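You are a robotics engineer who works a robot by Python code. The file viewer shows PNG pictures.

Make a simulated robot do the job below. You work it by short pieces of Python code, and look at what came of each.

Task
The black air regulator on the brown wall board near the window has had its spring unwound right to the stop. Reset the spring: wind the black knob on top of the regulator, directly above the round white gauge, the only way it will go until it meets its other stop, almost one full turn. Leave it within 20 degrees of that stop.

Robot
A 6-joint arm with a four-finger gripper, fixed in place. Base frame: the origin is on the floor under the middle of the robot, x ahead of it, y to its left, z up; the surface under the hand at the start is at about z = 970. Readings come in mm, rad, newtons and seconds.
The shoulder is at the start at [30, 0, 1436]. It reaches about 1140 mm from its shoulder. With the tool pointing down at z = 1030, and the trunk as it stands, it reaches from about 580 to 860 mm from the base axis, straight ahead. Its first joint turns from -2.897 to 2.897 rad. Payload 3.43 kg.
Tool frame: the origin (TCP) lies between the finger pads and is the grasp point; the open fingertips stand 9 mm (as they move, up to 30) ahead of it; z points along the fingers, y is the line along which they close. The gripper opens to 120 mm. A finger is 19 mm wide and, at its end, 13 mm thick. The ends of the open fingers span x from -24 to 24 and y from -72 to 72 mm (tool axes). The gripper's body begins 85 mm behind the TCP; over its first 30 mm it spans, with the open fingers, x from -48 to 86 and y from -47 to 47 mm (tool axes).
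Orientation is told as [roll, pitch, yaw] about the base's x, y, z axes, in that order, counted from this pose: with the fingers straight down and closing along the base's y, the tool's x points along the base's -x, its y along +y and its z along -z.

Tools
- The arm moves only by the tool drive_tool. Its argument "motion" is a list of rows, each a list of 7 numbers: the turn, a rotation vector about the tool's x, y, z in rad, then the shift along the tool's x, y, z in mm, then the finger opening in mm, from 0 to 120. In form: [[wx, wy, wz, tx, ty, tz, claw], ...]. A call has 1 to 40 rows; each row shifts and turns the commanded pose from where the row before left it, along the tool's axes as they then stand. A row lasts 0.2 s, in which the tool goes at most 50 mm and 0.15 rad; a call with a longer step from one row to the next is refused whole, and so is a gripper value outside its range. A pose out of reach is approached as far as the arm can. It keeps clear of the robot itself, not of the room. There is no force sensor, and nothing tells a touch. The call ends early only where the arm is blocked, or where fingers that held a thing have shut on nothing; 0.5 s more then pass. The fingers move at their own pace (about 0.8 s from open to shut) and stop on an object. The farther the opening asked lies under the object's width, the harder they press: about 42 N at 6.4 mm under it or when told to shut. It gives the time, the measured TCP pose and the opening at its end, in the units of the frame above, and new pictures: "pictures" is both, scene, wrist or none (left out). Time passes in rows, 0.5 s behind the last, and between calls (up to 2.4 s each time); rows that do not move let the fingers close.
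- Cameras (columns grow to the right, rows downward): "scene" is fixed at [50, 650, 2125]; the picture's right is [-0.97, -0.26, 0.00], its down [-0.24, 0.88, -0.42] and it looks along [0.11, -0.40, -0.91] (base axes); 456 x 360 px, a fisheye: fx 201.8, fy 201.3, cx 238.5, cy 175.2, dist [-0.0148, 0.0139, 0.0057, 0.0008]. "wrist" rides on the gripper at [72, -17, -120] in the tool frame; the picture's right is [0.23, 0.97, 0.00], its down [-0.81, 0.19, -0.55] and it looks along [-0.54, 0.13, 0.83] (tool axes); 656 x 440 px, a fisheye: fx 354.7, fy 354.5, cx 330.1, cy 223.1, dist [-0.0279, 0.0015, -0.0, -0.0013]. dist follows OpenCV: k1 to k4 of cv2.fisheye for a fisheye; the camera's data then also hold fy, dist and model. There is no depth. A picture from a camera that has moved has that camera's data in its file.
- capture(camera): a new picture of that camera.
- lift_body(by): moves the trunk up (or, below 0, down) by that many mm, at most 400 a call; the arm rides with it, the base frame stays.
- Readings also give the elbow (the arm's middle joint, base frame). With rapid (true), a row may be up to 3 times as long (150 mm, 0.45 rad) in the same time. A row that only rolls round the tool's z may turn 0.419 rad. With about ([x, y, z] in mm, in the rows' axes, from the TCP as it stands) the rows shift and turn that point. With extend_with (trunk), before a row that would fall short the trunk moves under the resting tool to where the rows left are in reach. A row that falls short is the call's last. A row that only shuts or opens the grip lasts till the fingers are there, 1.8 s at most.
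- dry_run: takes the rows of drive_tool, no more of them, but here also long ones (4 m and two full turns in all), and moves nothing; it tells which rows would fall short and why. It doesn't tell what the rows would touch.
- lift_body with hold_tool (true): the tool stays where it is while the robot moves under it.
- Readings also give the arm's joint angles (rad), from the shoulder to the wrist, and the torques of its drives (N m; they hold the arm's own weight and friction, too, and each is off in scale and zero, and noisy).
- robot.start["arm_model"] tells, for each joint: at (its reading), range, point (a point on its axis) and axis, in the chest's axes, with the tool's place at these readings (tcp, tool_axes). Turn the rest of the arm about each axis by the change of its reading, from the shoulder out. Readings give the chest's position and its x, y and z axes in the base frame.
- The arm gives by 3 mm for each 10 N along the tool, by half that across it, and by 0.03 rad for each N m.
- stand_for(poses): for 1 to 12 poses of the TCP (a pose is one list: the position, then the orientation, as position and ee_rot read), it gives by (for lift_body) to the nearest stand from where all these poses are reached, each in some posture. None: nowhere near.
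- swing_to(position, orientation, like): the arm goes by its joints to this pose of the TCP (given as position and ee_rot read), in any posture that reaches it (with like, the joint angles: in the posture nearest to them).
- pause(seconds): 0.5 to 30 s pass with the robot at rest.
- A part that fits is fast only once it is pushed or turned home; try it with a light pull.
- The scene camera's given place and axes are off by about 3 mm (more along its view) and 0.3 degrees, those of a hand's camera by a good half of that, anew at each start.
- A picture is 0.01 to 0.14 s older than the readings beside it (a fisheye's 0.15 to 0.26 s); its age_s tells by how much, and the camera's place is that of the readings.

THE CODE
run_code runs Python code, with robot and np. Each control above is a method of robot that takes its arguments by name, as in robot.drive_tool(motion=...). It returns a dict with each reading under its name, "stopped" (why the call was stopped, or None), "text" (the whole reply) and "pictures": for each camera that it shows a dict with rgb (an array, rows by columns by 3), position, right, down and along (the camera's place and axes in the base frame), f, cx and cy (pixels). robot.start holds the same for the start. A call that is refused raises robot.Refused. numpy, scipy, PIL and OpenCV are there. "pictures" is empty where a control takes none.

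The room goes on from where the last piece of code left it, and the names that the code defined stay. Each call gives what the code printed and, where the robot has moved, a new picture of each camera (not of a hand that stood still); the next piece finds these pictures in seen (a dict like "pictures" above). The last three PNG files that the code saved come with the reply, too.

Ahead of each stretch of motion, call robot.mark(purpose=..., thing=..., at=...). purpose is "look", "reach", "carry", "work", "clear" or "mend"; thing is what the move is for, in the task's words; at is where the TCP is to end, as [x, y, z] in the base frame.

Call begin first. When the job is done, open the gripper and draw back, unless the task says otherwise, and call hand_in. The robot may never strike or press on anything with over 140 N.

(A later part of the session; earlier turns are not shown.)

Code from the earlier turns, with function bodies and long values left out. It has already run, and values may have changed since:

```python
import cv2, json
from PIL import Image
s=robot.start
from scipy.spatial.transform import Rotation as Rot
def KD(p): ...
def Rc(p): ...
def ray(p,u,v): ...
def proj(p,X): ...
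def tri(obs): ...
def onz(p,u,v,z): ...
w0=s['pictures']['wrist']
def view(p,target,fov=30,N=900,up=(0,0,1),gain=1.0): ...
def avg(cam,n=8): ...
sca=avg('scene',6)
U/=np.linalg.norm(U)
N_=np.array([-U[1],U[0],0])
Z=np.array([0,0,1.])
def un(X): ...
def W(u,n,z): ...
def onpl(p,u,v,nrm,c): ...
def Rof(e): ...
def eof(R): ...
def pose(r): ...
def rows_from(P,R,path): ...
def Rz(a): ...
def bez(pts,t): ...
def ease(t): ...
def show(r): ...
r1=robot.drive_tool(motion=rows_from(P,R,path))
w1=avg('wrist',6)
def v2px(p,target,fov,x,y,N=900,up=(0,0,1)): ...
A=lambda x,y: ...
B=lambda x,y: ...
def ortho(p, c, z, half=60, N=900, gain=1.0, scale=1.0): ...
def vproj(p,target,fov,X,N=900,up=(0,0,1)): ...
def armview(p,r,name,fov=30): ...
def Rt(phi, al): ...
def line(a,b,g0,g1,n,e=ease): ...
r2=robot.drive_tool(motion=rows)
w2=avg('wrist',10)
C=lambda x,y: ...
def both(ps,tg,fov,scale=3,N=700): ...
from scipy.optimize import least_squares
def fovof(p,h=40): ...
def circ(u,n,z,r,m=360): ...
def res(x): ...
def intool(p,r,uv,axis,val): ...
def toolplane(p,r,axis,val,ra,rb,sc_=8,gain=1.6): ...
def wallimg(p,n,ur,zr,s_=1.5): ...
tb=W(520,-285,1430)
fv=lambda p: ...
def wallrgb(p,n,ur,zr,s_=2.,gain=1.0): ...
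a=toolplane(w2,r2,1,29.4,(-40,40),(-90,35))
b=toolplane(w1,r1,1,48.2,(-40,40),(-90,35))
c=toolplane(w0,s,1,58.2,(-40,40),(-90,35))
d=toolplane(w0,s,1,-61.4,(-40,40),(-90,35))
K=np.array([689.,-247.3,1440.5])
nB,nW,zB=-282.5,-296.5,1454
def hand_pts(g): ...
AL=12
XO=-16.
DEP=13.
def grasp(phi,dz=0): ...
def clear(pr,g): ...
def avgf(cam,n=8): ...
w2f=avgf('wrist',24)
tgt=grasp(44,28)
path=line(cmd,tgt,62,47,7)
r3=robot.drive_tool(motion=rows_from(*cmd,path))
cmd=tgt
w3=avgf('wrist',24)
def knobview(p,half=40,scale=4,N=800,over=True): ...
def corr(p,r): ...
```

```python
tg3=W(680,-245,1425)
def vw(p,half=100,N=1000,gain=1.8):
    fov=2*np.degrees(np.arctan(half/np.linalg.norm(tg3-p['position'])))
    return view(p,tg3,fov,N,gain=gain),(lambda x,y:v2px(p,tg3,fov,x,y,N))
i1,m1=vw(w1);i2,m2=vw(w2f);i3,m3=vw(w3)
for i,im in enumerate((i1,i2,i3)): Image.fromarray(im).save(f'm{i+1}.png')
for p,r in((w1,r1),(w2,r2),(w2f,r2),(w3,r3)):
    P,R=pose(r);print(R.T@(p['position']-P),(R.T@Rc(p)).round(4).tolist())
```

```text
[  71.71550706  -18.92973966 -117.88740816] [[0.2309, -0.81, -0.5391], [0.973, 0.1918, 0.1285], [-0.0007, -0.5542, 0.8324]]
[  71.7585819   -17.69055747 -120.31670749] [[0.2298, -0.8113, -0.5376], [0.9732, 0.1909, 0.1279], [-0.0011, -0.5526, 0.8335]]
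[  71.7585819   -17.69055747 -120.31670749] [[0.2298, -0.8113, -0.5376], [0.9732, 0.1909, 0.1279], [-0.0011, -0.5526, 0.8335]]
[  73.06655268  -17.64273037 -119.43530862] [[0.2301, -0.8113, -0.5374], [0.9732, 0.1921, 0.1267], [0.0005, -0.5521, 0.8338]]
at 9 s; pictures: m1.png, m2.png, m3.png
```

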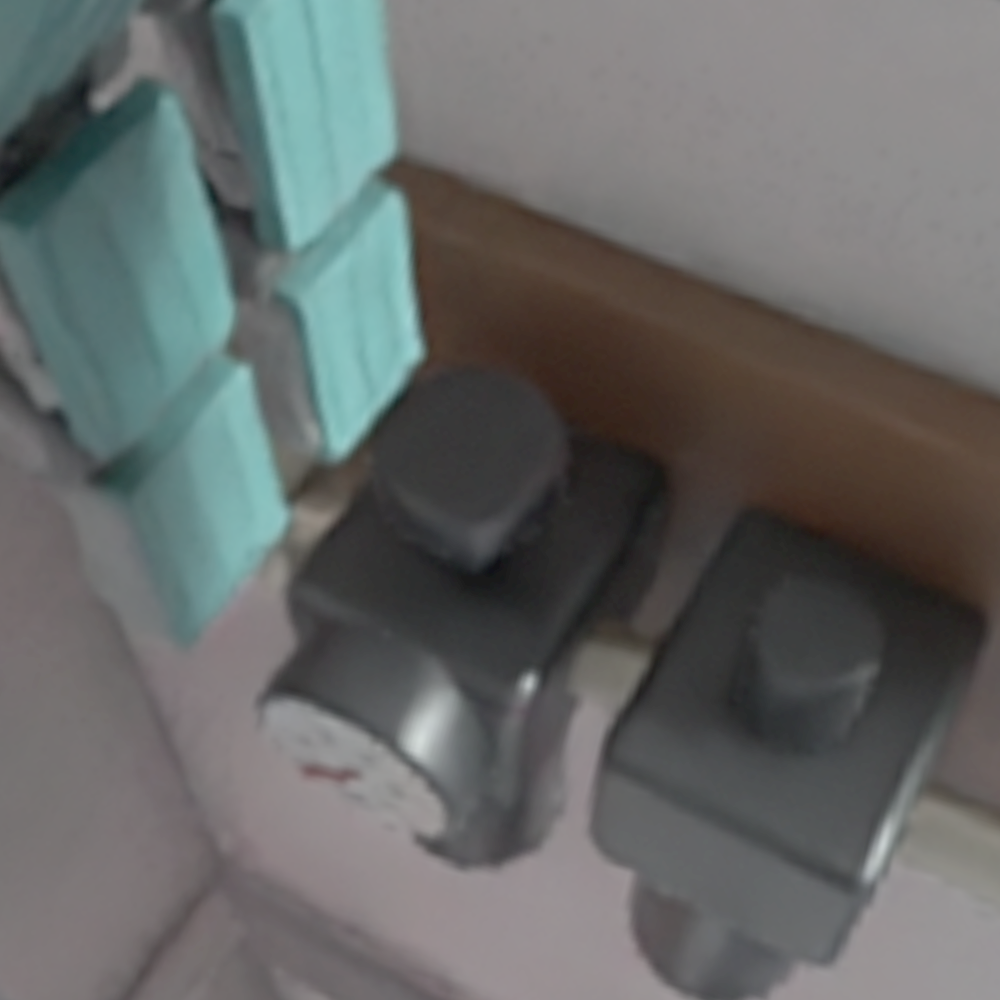

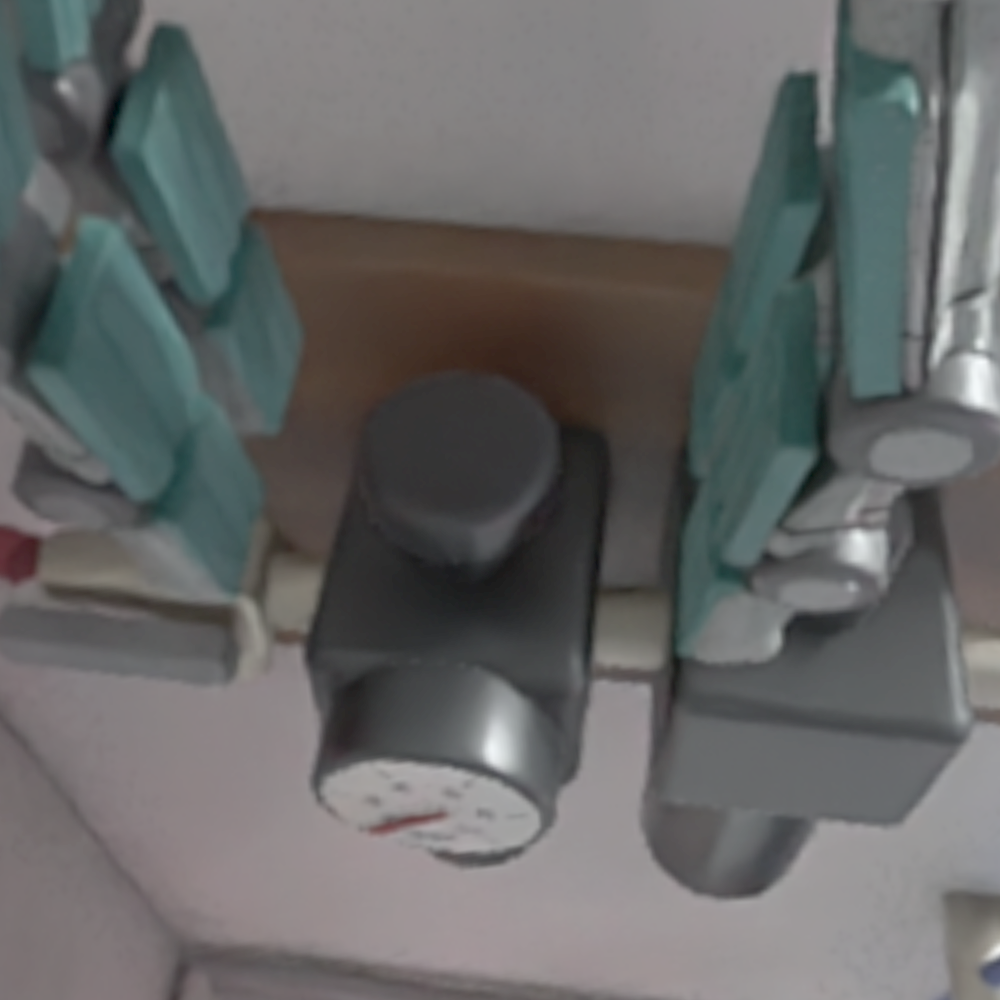

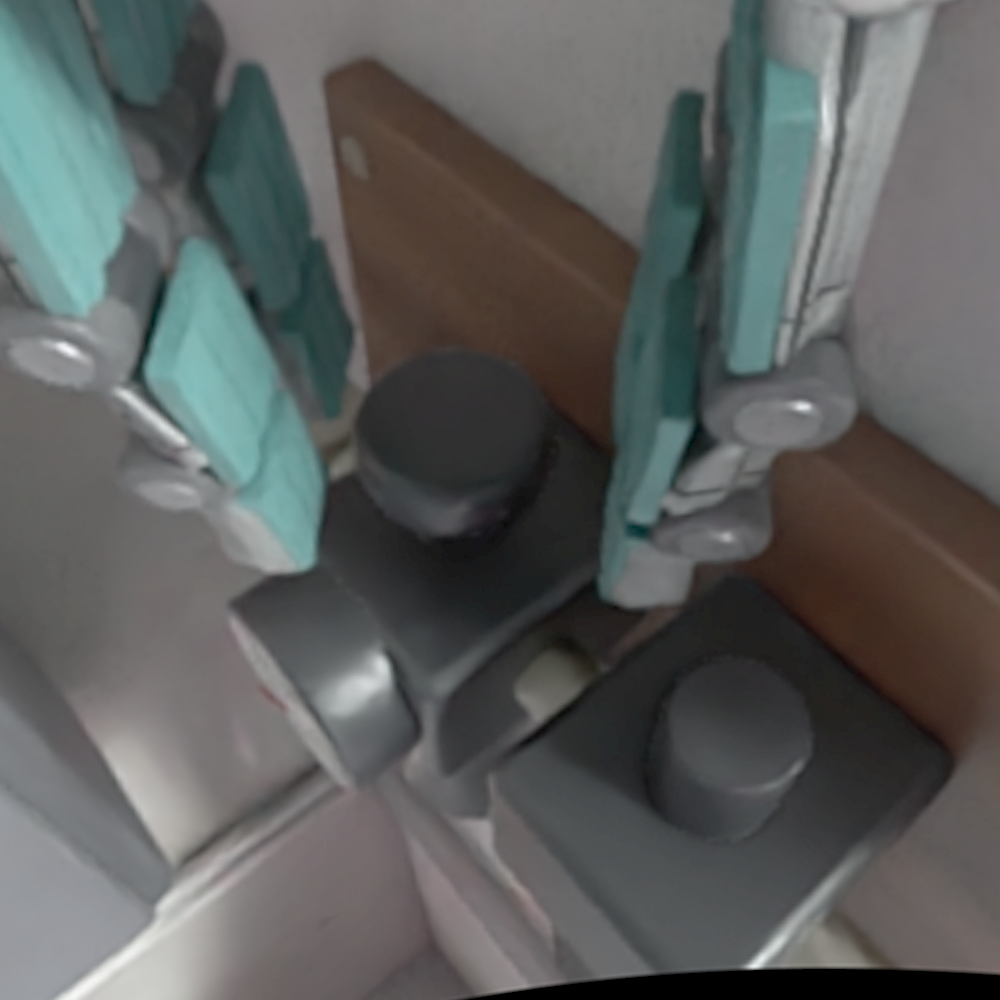

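```python
cams=[w1,w2f,w3,sca]
Rm=np.array([[0.2301,-0.8113,-0.5374],[0.9732,0.1918,0.1272],[0,-0.5523,0.8337]]);u_,_,vt=np.linalg.svd(Rm);Rm=u_@vt
def adj(p,mt,mr,dt=np.zeros(3),dr=np.zeros(3)):
    Rtool=Rc(p)@Rm.T;Rn=Rot.from_rotvec(dr).as_matrix()@Rtool@Rot.from_rotvec(mr).as_matrix()@Rm
    q=dict(p);q['position']=p['position']+Rtool@mt+dt;q['right'],q['down'],q['along']=Rn.T;return q
feat=dict(
 knob=[(0,m1(472,447),.5),(1,m2(461,448),.5),(2,m3(452,423),.5)],
 small=[(0,m1(820,632),.7),(2,m3(740,723),.5)],
 body_fr=[(0,m1(524,684),1),(1,m2(577,668),1),(2,m3(431,690),1)],
 lub_fl=[(0,m1(611,762),1),(1,m2(675,706),1.5),(2,m3(500,772),1)],
 lub_fr=[(0,m1(868,880),1),(1,m2(960,732),1)],
 lub_bl=[(0,m1(748,510),1),(2,m3(735,575),1)],
 lub_br=[(0,m1(985,615),1),(2,m3(950,762),1)],
 tip=[(0,m1(304,771),.7),(1,m2(371,830),.7)],
 tail=[(0,m1(358,773),.7),(1,m2(445,817),.7),(2,m3(287,708),1.5)],
 screwL=[(2,m3(353,158),.7),(3,tuple(proj(sca,W(930-292/2,-296,1600-345/2))[0]),.7)],
 screwR=[(1,v2px(w2,tb,fv(w2),396,319,700),.5),(3,v2px(sca,tb,fv(sca),377,318,700),.7)],
 sw_corner=[(0,(873/2-.25,130/2-.25),1.5),(2,(899/2-.25,98/2-.25),1.5)],
 lab=[(0,(975/2-.25,130/2-.25),1),(2,(1058/2-.25,190/2-.25),1)],
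 lab2=[(0,(941/2-.25,118/2-.25),1),(2,(1019/2-.25,145/2-.25),1)],
 wc=[(0,(426,122),1),(1,(429,50),1)],
)
back=[(0,m1(402,157)),(0,m1(700,277)),(0,m1(995,397)),(1,m2(260,208)),(1,m2(720,246)),(2,m3(400,76)),(2,m3(635,247)),(2,m3(870,421)),(2,m3(995,513))]
front=[(0,m1(560,272)),(0,m1(940,437)),(1,m2(430,268)),(1,m2(680,290)),(2,m3(600,291)),(2,m3(460,180)),(2,m3(960,568)),(2,m3(880,507))]
names=list(feat);X0=np.concatenate([tri([(cams[i],uv) for i,uv,_ in feat[k_]])[0] for k_ in names])
def unpack(x):
    mt,mr=x[:3],x[3:6]/1000;cs=[]
    for i,p in enumerate(cams):
        d=x[6+6*i:12+6*i];cs.append(adj(p,mt*(i<3),mr*(i<3),d[:3],d[3:]/1000))
    return cs,x[30:34],x[34:].reshape(-1,3)
def rs(x):
    cs,b,X=unpack(x);o=[(x[:3]-[-1.2,1.5,-1.5])/[1.5,0.8,1.5],x[3:6]/3]
    for i in range(4): o.append(x[6+6*i:12+6*i]/([.8]*3+[2]*3 if i<3 else [3]*3+[5]*3))
    for k_,Xk in zip(names,X):
        for i,uv,sg in feat[k_]: o.append((proj(cs[i],Xk)[0]-uv)/sg)
    for L,nn in((back,b[0]),(front,b[1])):
        for i,uv in L:
            Y=onz(cs[i],*uv,b[2]);o.append([(Y@N_-nn-b[3]*(Y@U-688)/1000)/0.6])
    for k_ in('screwL','screwR'):
        Y=X[names.index(k_)];o.append([(Y@N_-b[1]-2-b[3]*(Y@U-688)/1000)/1.5])
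    return np.concatenate(o)
fb=least_squares(rs,np.r_[np.zeros(30),-296,-282,1452,0,X0]);cs,b,X=unpack(fb.x)
print(2*fb.cost,len(fb.fun)-len(fb.x));print(fb.x[:30].reshape(-1,6).round(2),b.round(1))
for k_,Xk in zip(names,X): print(k_,un(Xk))
for p,r in((w1,r1),(w2f,r2),(w3,r3)):
    Rtool=Rc(p)@Rm.T;print(un(p['position']-Rtool@[72,-17,-120]),eof(Rtool).round(4),un(r['position']))
print({k_:v for k_,v in robot.capture(camera='wrist').items() if k_!='pictures'})
```

```text
47.65324461370491 38
[[ 0.39  1.13 -1.69  0.19  1.23 -0.93]
 [ 0.5   1.2   0.05  1.92 -0.05  1.9 ]
 [-0.66 -0.42 -0.09 -0.67  0.16 -0.86]
 [ 0.2  -0.8   0.1  -0.56 -0.41 -0.9 ]
 [-0.45  0.39 -0.84  1.49  2.44  0.31]] [-2.930e+02 -2.794e+02  1.454e+03 -2.000e-01]
knob [ 686.6 -238.7 1448. ]
small [ 615.2 -240.8 1437.8]
body_fr [ 660.7 -212.5 1416.7]
lub_fl [ 641.7 -213.2 1406.8]
lub_fr [ 588.6 -213.3 1410. ]
lub_bl [ 641.7 -275.8 1412.6]
lub_br [ 589.5 -282.3 1403.1]
tip [ 699.8 -189.9 1381.4]
tail [ 684.2 -189.8 1395.7]
screwL [ 776.7 -277.5 1438.2]
screwR [ 515.6 -277.4 1439.7]
sw_corner [ 782.8 -125.1 1102. ]
lab [ 768.2  -93.7 1315.2]
lab2 [ 765.1  -94.1 1270. ]
wc [ 896.7 -288.6  816.9]
[ 612.1 -169.9 1555.2] [-0.0018 -0.0041 -0.7902] [ 613.8 -169.4 1557.1]
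[ 680.1 -206.7 1500.8] [ 0.0012 -0.2071 -0.7904] [ 680.7 -206.5 1500.4]
[ 670.9 -229.  1482.3] [-0.0006 -0.216  -0.02  ] [ 672.1 -229.2 1483.1]
{'stopped': None, 'text': 'taken', 'taken': ''}
at 9 s; pictures: none, as the robot has not moved
```

```python
w3b=avgf('wrist',16)
def tcp_of(p):
    Rtool=Rc(p)@Rm.T;return p['position']-Rtool@[72,-17,-120],Rtool
for p in (w3,w3b,seen['wrist']):
    a,Rr=tcp_of(p);print(un(a),eof(Rr).round(4),p['age_s'])
g=lambda p:p['f32'].mean(2)[20:230,200:430].astype(np.float32)
print(cv2.phaseCorrelate(g(w3),g(w3b)))
P0,R0_=pose(s);print(R0_.T@(w0['position']-P0))
# rim fit of the knob per view, on edges
def rimfit(p,c0,r0=18.3):
    gray=np.log(p['f32']+3) if 'f32' in p else np.log(p['rgb'].astype(np.float32)+3)
    return gray
K=np.array([686.6,-238.7,1448.])
ims=[]
for c in cs[:3]:
    c=dict(c);c.setdefault('f32',c['rgb'].astype(np.float32));c['rgb']=c['f32']
    im=ortho(c,K,K[2],30,600,scale=4).copy()
    cv2.circle(im,(300,300),180,(255,0,0),1);ims.append(im)
Image.fromarray(np.hstack(ims)).save('v.png')
```

```text
[ 670.9 -229.  1482.3] [-0.0006 -0.216  -0.02  ] 0.242
[ 670.9 -229.  1482.3] [-0.0006 -0.216  -0.02  ] 0.242
[ 670.9 -229.  1482.3] [-0.0006 -0.216  -0.02  ] 0.242
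((-0.008310976097604339, -0.004544235119354312), 0.9958808967360744)
[  72.63773805  -17.47229129 -118.28261938]
at 9 s; pictures: v.png
```

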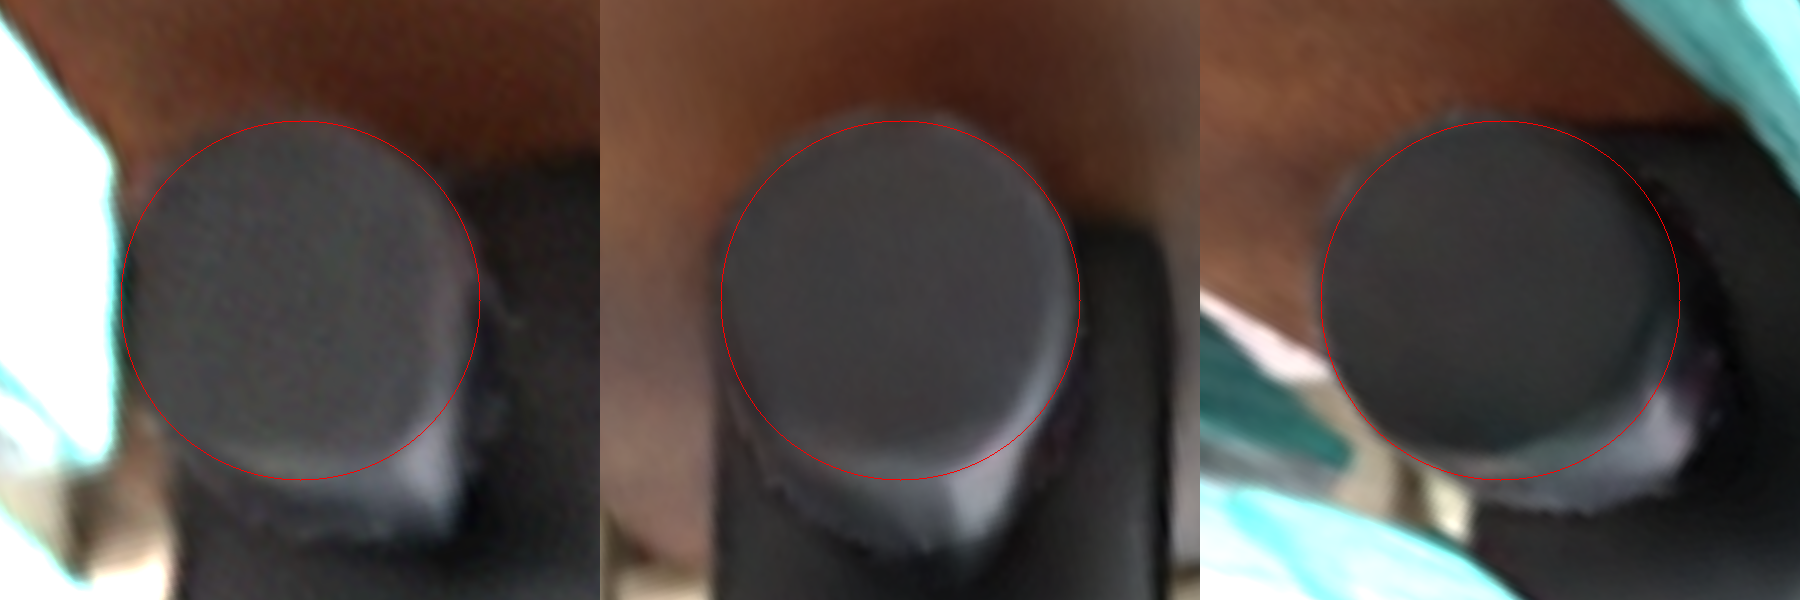

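```python
K=np.array([687.,-239.8,1447.7]);nB,nW,zB=-279.4,-293,1455;DEP=14;XO=-15.5
MT,MR=fb.x[:3].copy(),fb.x[3:6]/1000
def clear(pr,g):
    X=pr[0]+hand_pts(g)@pr[1].T;u,n,z=X@U,X@N_,X[:,2]
    db=np.where(z<zB,n-nB,np.hypot(np.maximum(n-nB,0),z-zB))
    ds=np.hypot(np.maximum(np.hypot(u-615.2,n+241.5)-13.5,0),np.maximum(z-1438,0))
    return dict(board=float(db.min().round(1)),wall=float((n-nW).min().round(1)),low=float(z.min().round(1)),small=float(ds.min().round(1)))
for phi in(36,40,44,48,52,56,60,-48,-56): print(phi,clear(grasp(phi),45),clear(grasp(phi),36)['board'])
BIAS=W(1.5,-1.2,-1.0)
def gc(phi,dz=0):
    p,R=grasp(phi,dz);return p+BIAS,R
mid=gc(42,15)
path=[(*mid,47),(*gc(42,7),44),(*gc(42,2),44),(*gc(42,0),44)]
rows=rows_from(*cmd,path);print(np.round(rows,2))
assert min(clear(grasp(42),45)[k_] for k_ in('board','wall','small'))>3
r4=robot.drive_tool(motion=rows); show(r4); cmd=gc(42); print(un(grasp(42)[0]),eof(cmd[1]))
w4=avgf('wrist',24);print(un(tcp_of(w4)[0]))
def orth(p,half=30,N=600,scale=4):
    c=adj(p,MT,MR);c['rgb']=c['f32'];im=ortho(c,K,K[2],half,N,scale=scale).copy()
    cv2.circle(im,(N//2,N//2),int(18.2*N/2/half),(255,0,0),1);return im
Image.fromarray(np.hstack([orth(w3),orth(w4)])).save('v.png')
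Image.fromarray((255*(w4['f32']/255)**0.7).astype(np.uint8)).resize((1312,880),Image.LANCZOS).save('w.png')
```

```text
36 {'board': 12.0, 'wall': 19.1, 'low': 1425.5, 'small': 10.1} 14.6
40 {'board': 10.4, 'wall': 16.9, 'low': 1425.5, 'small': 7.4} 13.3
44 {'board': 9.0, 'wall': 14.8, 'low': 1425.5, 'small': 5.3} 12.1
48 {'board': 7.7, 'wall': 12.9, 'low': 1425.5, 'small': 4.1} 11.0
52 {'board': 6.5, 'wall': 11.2, 'low': 1425.5, 'small': 3.9} 10.0
56 {'board': 5.5, 'wall': 9.8, 'low': 1425.5, 'small': 4.7} 9.2
60 {'board': 4.7, 'wall': 8.5, 'low': 1425.5, 'small': 6.5} 8.6
-48 {'board': 7.7, 'wall': 12.9, 'low': 1425.5, 'small': 34.0} 11.0
-56 {'board': 5.5, 'wall': 9.8, 'low': 1425.5, 'small': 38.8} 9.2
[[1.00e-02 0.00e+00 3.00e-02 5.88e+00 4.76e+00 6.62e+00 4.70e+01]
 [0.00e+00 0.00e+00 0.00e+00 1.66e+00 0.00e+00 7.83e+00 4.40e+01]
 [0.00e+00 0.00e+00 0.00e+00 1.04e+00 0.00e+00 4.89e+00 4.40e+01]
 [0.00e+00 0.00e+00 0.00e+00 4.20e-01 0.00e+00 1.96e+00 4.40e+01]]
{'stopped': None, 't': 9.8, 'position': [635.7, 313.9, 1459.9], 'ee_rot': [-0.002, -0.211, -0.056], 'width': 44.2, 'joint angles': [-0.518, 0.414, 0.0, 1.88, -0.119, 1.391, 0.586], 'joint torques': [1.08, -24.64, 0.52, -11.8, -0.24, -0.62, 0.18], 'elbow': [173.6, 82.7, 1816.2], 'chest position': [3.4, 1.2, 1436.6]}
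un [ 672.9 -223.3 1459.9]
[ 672.8 -224.  1459.3] [ 0.         -0.20943951 -0.05872559]
[ 671.1 -223.1 1461.1]
at 10 s; pictures: scene, wrist, v.png, w.png
```

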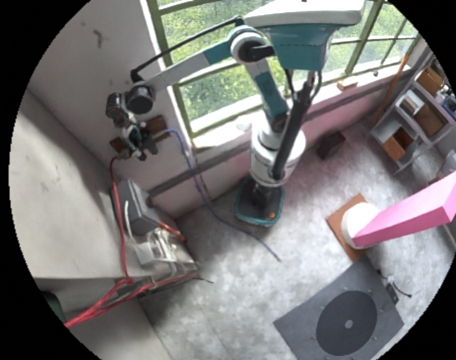

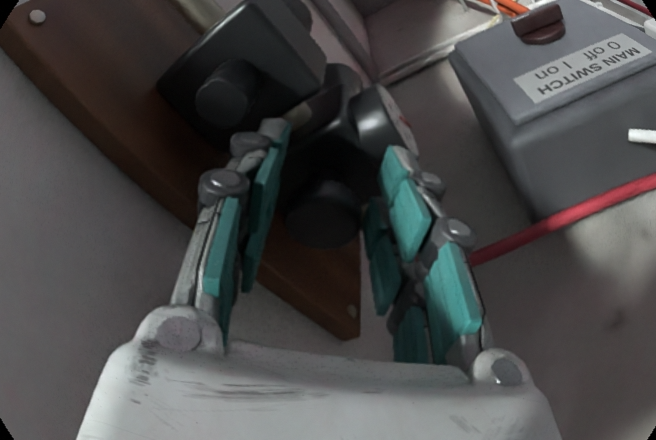

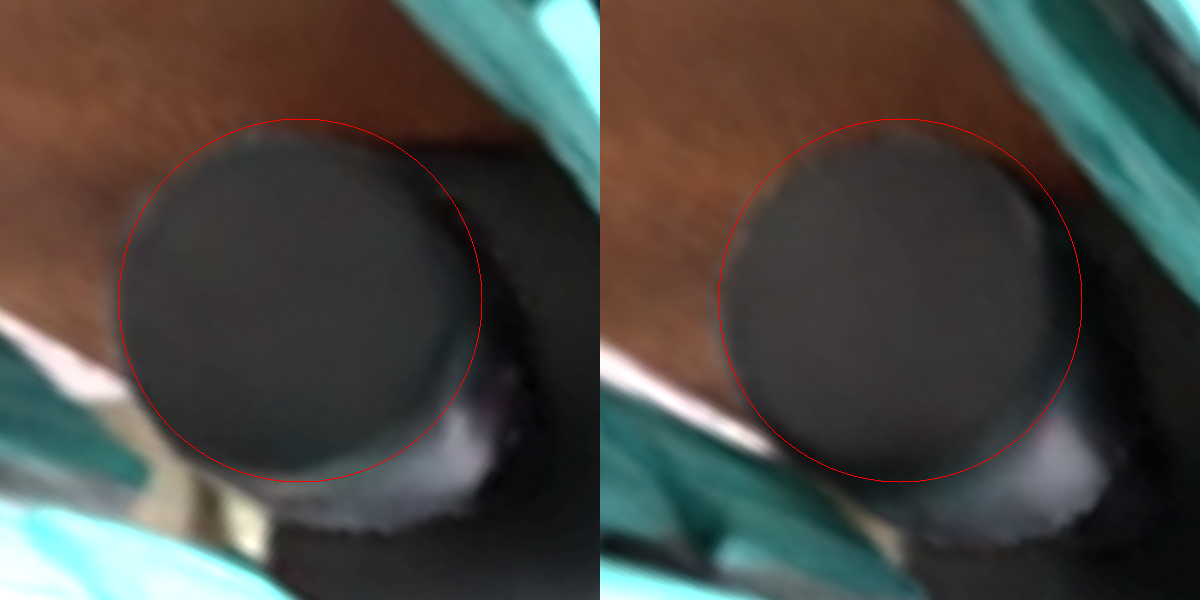

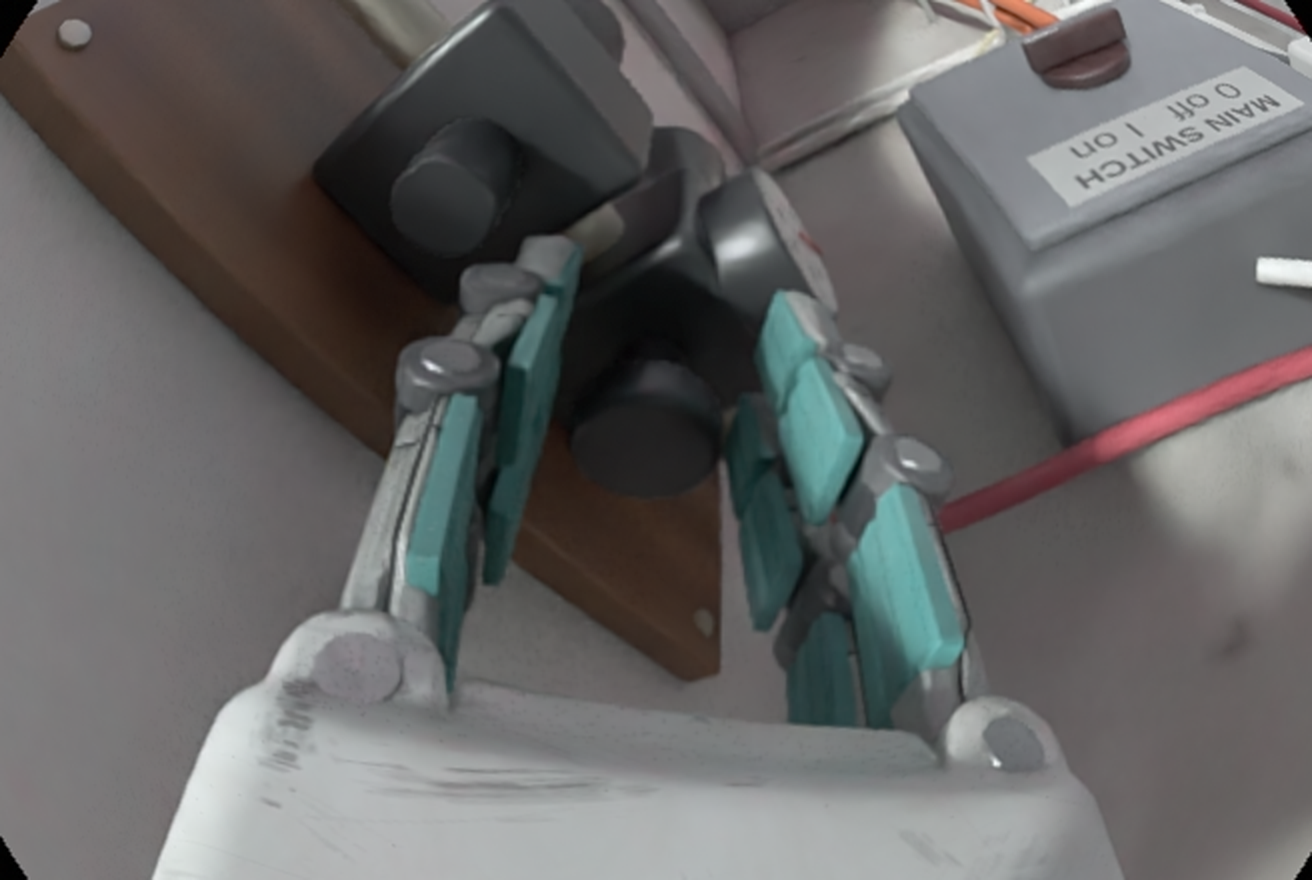

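```python
def toolcam(p):
    q=dict(p);q['position']=np.array([72,-17,-120.])+MT;q['right'],q['down'],q['along']=(Rot.from_rotvec(MR).as_matrix()@Rm).T;return q
def zoom(p,scale=3.5,box=(265,150,405,270),k=8,gam=1.0):
    a=p['f32'][box[1]:box[3],box[0]:box[2]]
    a=cv2.resize(a,None,fx=k,fy=k,interpolation=cv2.INTER_CUBIC)
    return (255*np.clip(a*scale/255,0,1)**gam).astype(np.uint8)
def zdraw(im,pts,col,box=(265,150,405,270),k=8):
    for x,y in pts: cv2.circle(im,(int((x+.5-box[0])*k),int((y+.5-box[1])*k)),1,col,-1)
tc=toolcam(w4);im=zoom(w4).copy()
up=Rt(0,AL).T@Z;ex=np.cross([0,1,0],-up)
t=np.linspace(0,2*np.pi,72)
c0=np.array([XO,0,29.5])+DEP*up
zdraw(im,proj(tc,c0+18.2*(np.cos(t)[:,None]*ex+np.sin(t)[:,None]*[0,1,0])),(255,0,0))
zdraw(im,proj(tc,c0-14*up+18.2*(np.cos(t)[:,None]*ex+np.sin(t)[:,None]*[0,1,0])),(255,255,0))
for sg in(-1,1):
  for xa,xb in((-24,-5),(5,24)):
    zdraw(im,proj(tc,[(x,sg*22.1,29.5) for x in np.linspace(xa,xb,12)]+[(x,sg*22.1,z) for x in(xa,xb) for z in np.linspace(3,29.5,12)]),(255,0,255))
Image.fromarray(im).save('v.png')
```

```text
at 10 s; pictures: v.png
```

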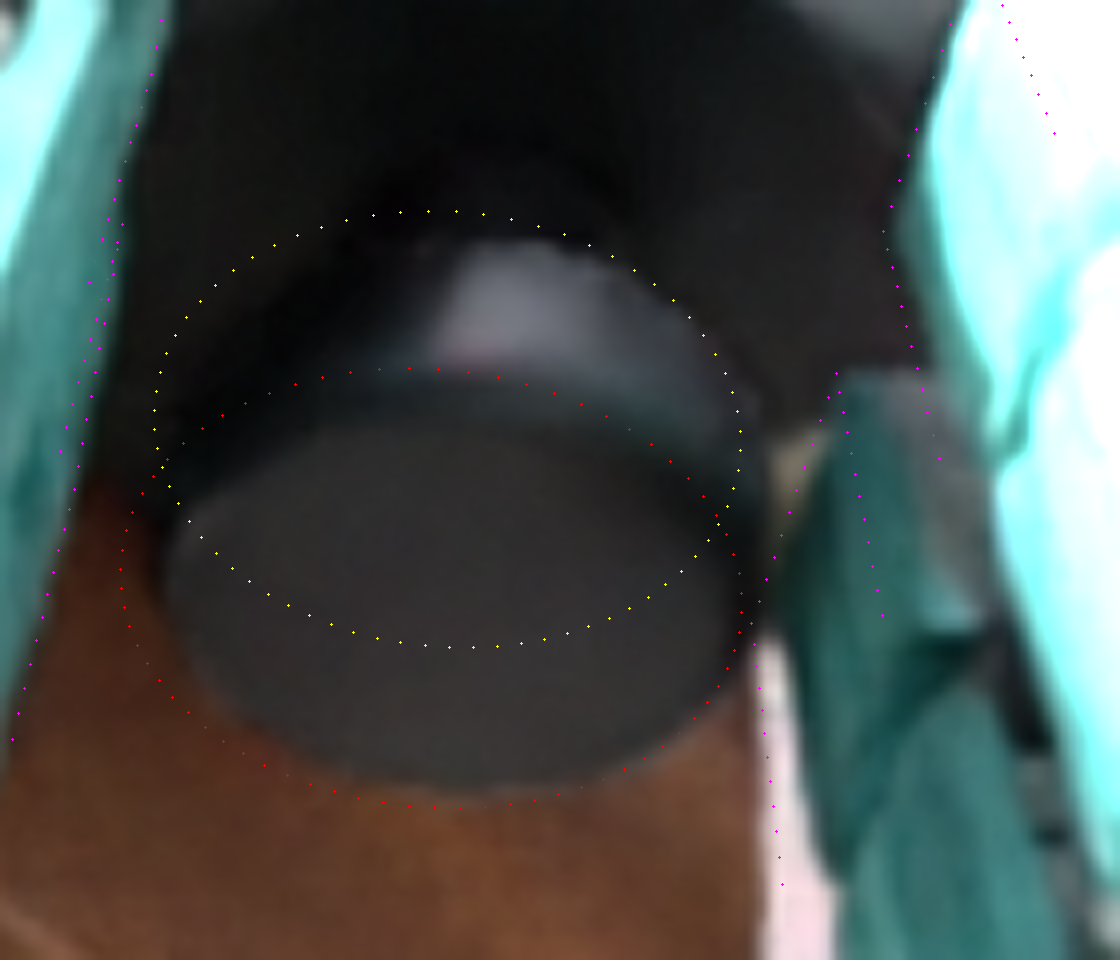

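```python
BIAS=BIAS+1.0*cmd[1][:,1]
G=33
path=[(*gc(42),G)]*2
r5=robot.drive_tool(motion=rows_from(*cmd,path)); show(r5); cmd=gc(42)
w5=avgf('wrist',32);print(un(tcp_of(w5)[0]))
Image.fromarray(zoom(w5)).save('v.png')
def hp(p,c=None,half=24,N=720,amp=25):
    tc=toolcam(p);g=(np.arange(N)-N/2)*2*half/N
    yy,xx=np.meshgrid(g,-g)
    X=(c0 if c is None else c)+xx.ravel()[:,None]*ex+yy.ravel()[:,None]*np.array([0,1.,0])
    uv=proj(tc,X).astype(np.float32);a=p['f32'].mean(2);a=a-cv2.GaussianBlur(a,(0,0),2.0)
    o=cv2.remap(a,uv[:,0].reshape(N,N),uv[:,1].reshape(N,N),cv2.INTER_CUBIC)
    return np.clip(128+o*amp*10,0,255).astype(np.uint8)
print(ex)
Image.fromarray(np.hstack([hp(w4),hp(w5)])).save('hp.png')
```

```text
{'stopped': None, 't': 10.5, 'position': [635.4, 315.4, 1460.8], 'ee_rot': [-0.004, -0.209, -0.056], 'width': 37.8, 'joint angles': [-0.52, 0.415, 0.0, 1.876, -0.119, 1.393, 0.586], 'joint torques': [1.06, -24.69, 0.16, -11.92, -0.57, -0.35, 0.2], 'elbow': [175.6, 84.9, 1816.2], 'chest position': [3.4, 1.4, 1436.6]}
un [ 673.7 -222.  1460.8]
[ 672.6 -221.4 1460.8]
[ 0.9781476   0.         -0.20791169]
at 11 s; pictures: scene, wrist, v.png, hp.png
```

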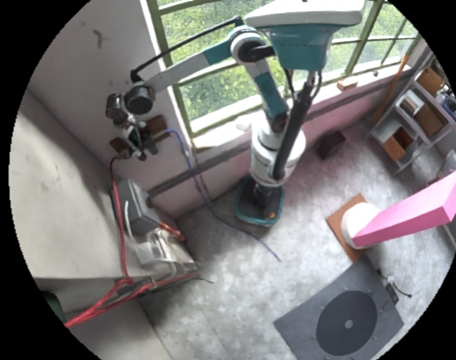

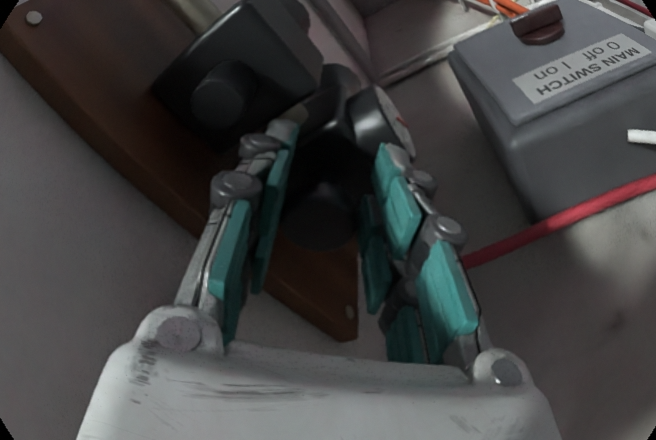

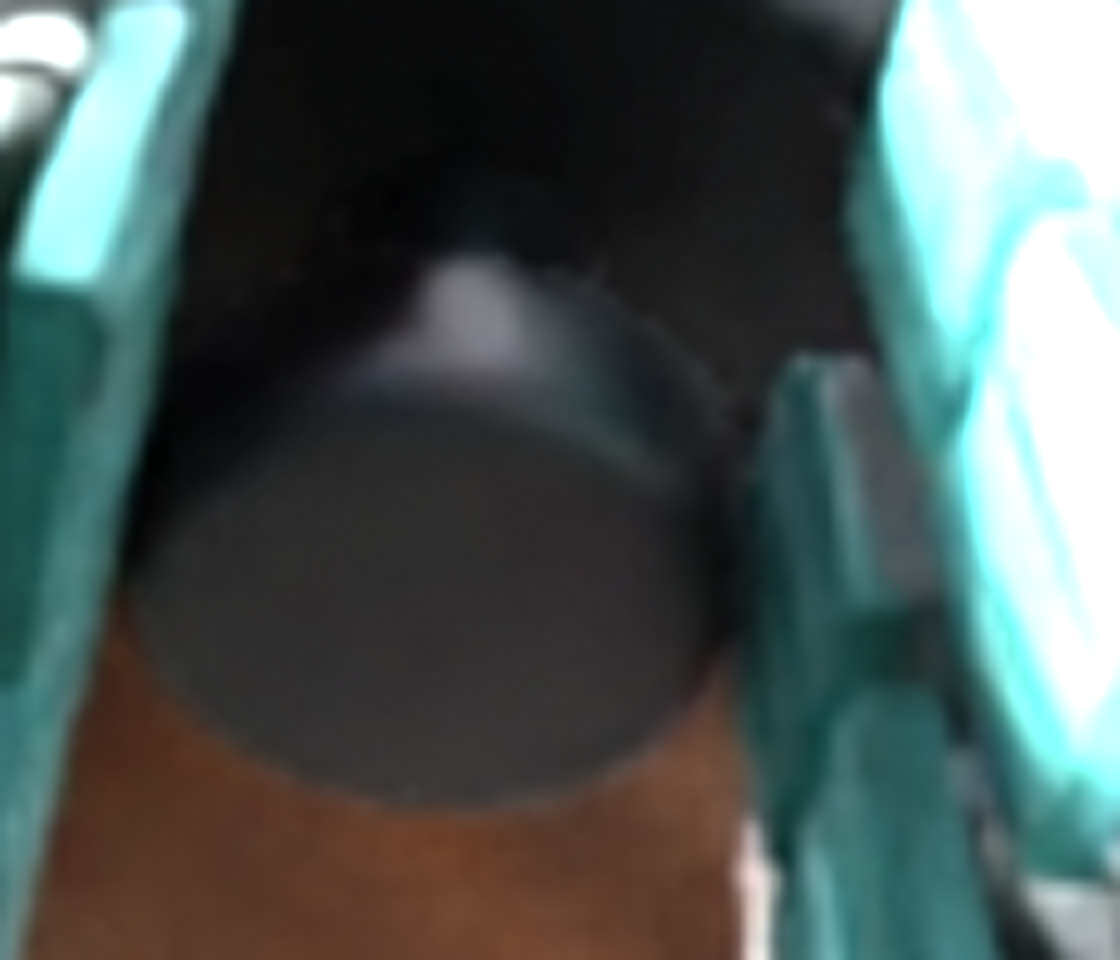

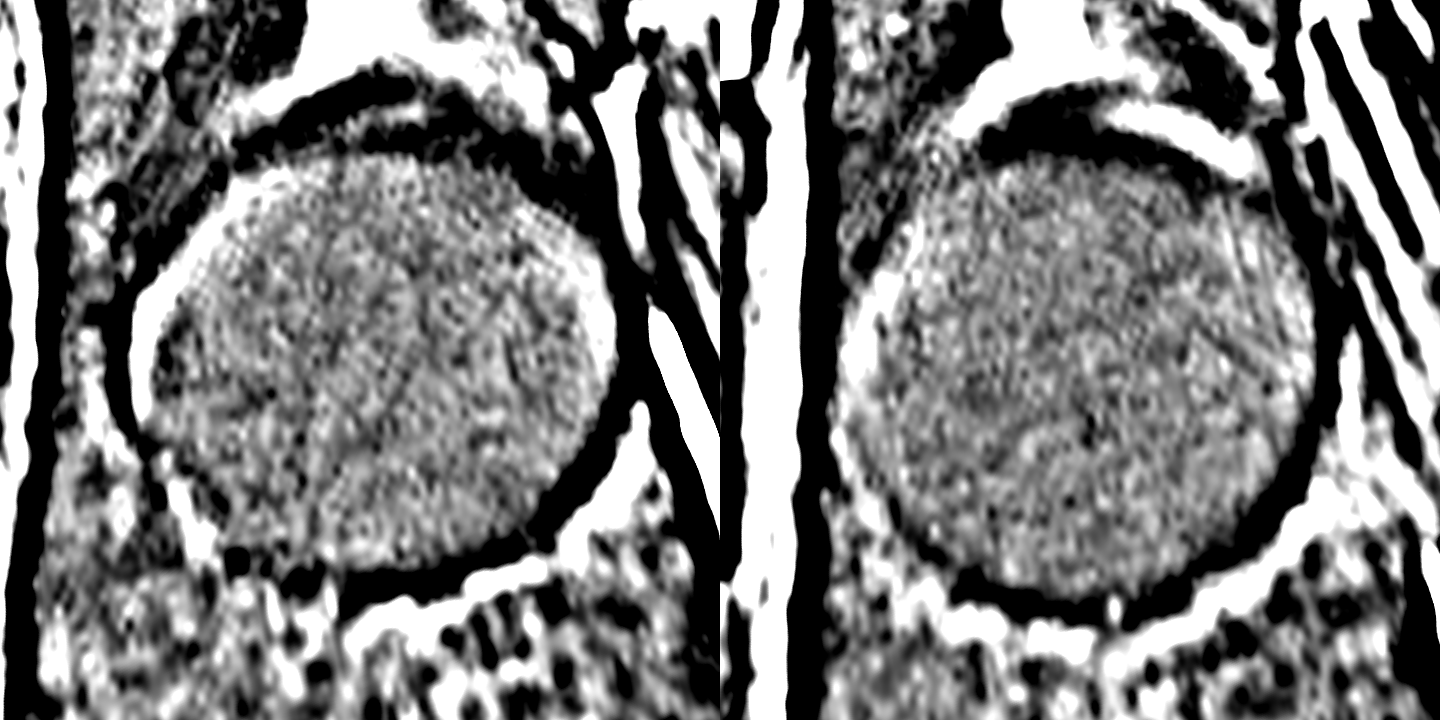

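```python
bx=(190,90,490,340)
Image.fromarray(zoom(w4,1.5,bx,4,0.6)).save('a0.png')
Image.fromarray(zoom(w5,1.5,bx,4,0.6)).save('a1.png')
s5=avgf('scene',12)
Image.fromarray(view(s5,W(680,-240,1460),16,gain=1.8)).save('v.png')
print(r5['text'])
```

```text
t: 10.5
position: [635.4, 315.4, 1460.8]
ee_rot: [-0.004, -0.209, -0.056]
width: 37.8
joint angles: [-0.52, 0.415, 0.0, 1.876, -0.119, 1.393, 0.586]
joint torques: [1.06, -24.69, 0.16, -11.92, -0.57, -0.35, 0.2]
elbow: [175.6, 84.9, 1816.2]
joints allow a turn about the tool's z of: [2.269, -3.491]
trunk travel left (down, up): [-423.0, 117.0]
chest position: [3.4, 1.4, 1436.6]
chest axes: [[1.0, 0.0, -0.0028], [-0.0001, 1.0, -0.0021], [0.0028, 0.0021, 1.0]]
at 11 s; pictures: a0.png, a1.png, v.png
```

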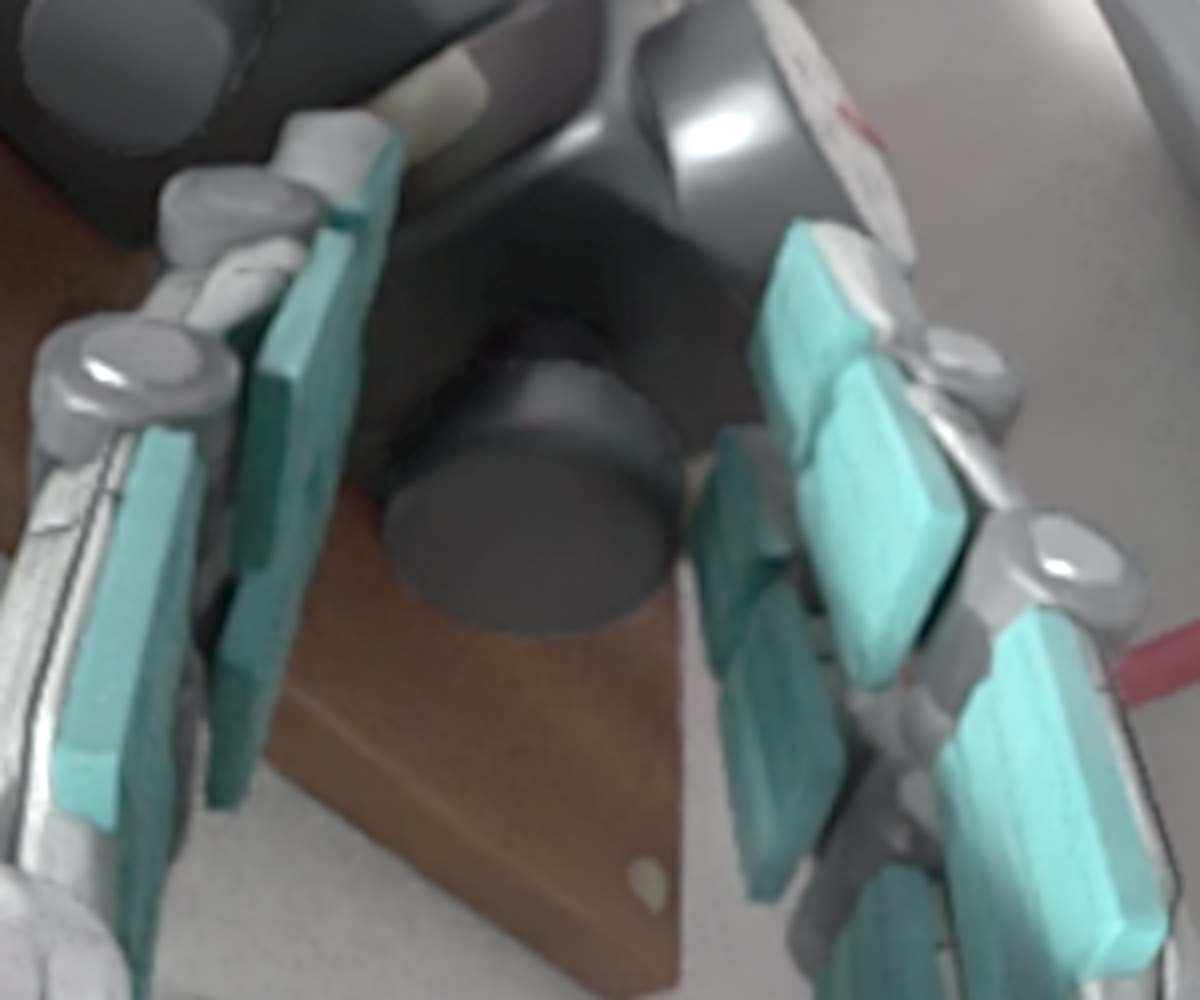

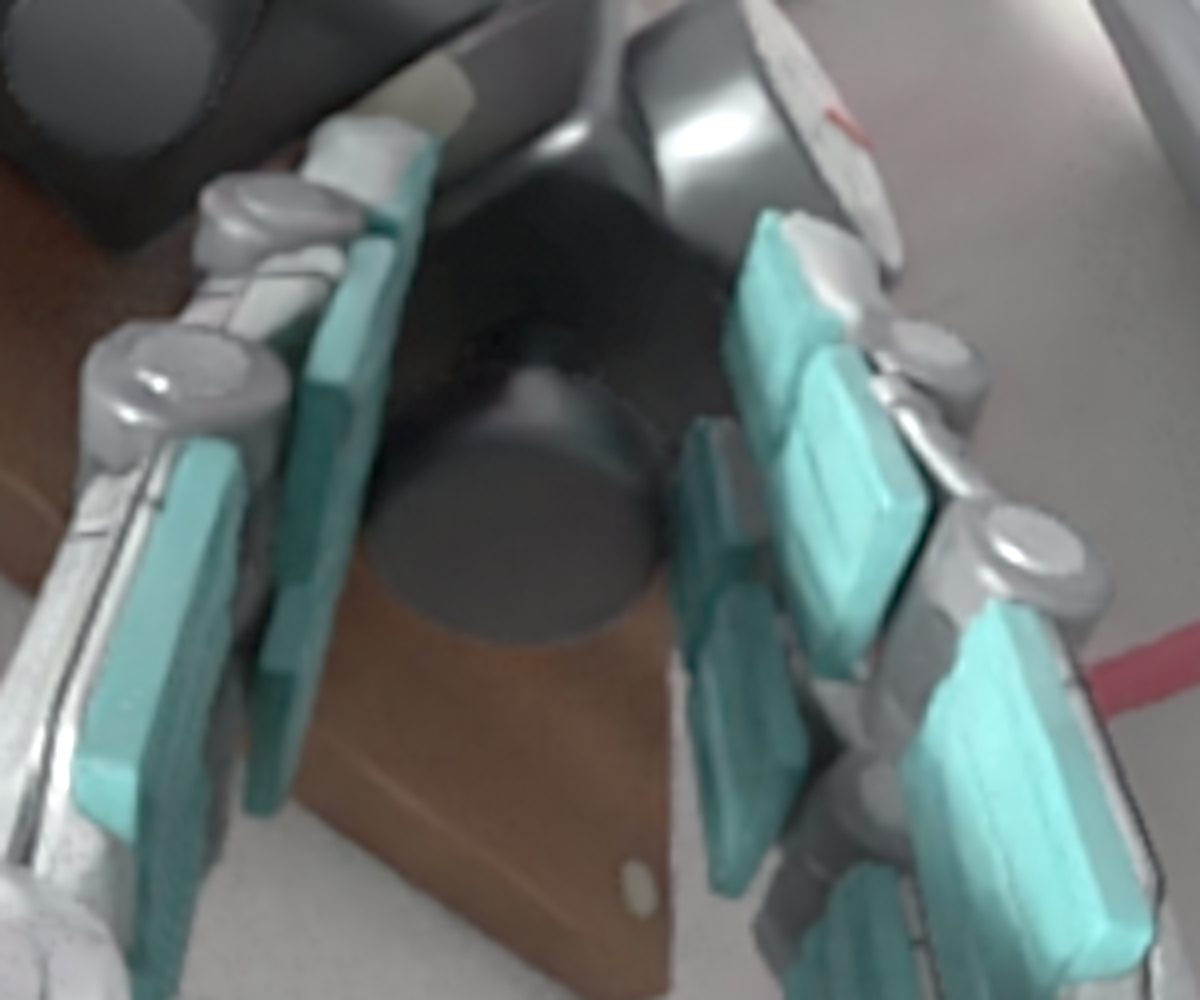

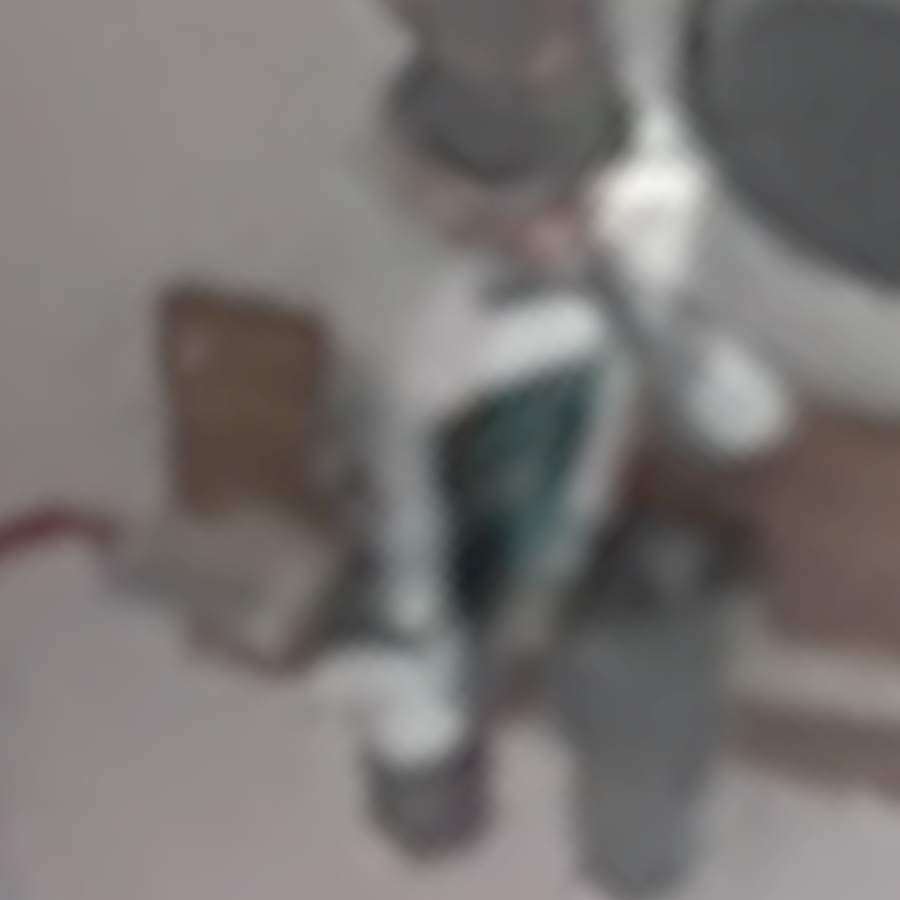

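```python
bx=(190,90,490,340)
im=zoom(w5,1.5,bx,5,0.6).copy();tc=toolcam(w5)
for sg in(-1,1):
  for xa,xb in((-24,-5),(5,24)):
    zdraw(im,proj(tc,[(x,sg*18.9+.6,29.5) for x in np.linspace(xa,xb,12)]+[(x,sg*18.9+.6,z) for x in(xa,xb) for z in np.linspace(-33,29.5,24)]),(255,0,255),bx,5)
Image.fromarray(im).save('a1.png')
i4,m4=vw(w4,130,1200);Image.fromarray(i4).save('m4.png')
def blob(p,uv,r=7):
    x,y=int(round(uv[0])),int(round(uv[1]));a=p['f32'][y-r:y+r+1,x-r:x+r+1,2]
    lo=np.percentile(a,15);m=np.clip((a-lo)/(np.percentile(a,92)-lo),0,1);m[m<.3]=0
    yy,xx=np.mgrid[-r:r+1,-r:r+1];return (x+(m*xx).sum()/m.sum(),y+(m*yy).sum()/m.sum())
print(blob(w2f,(93,180),9),blob(w4,(37,17),13),blob(w5,(34,18),13))
```

```text
(np.float64(91.92063496183884), np.float64(178.49526763523102)) (np.float64(37.26264967191766), np.float64(15.325261219444885)) (np.float64(33.92111479514245), np.float64(16.602740279467326))
at 11 s; pictures: a1.png, m4.png
```

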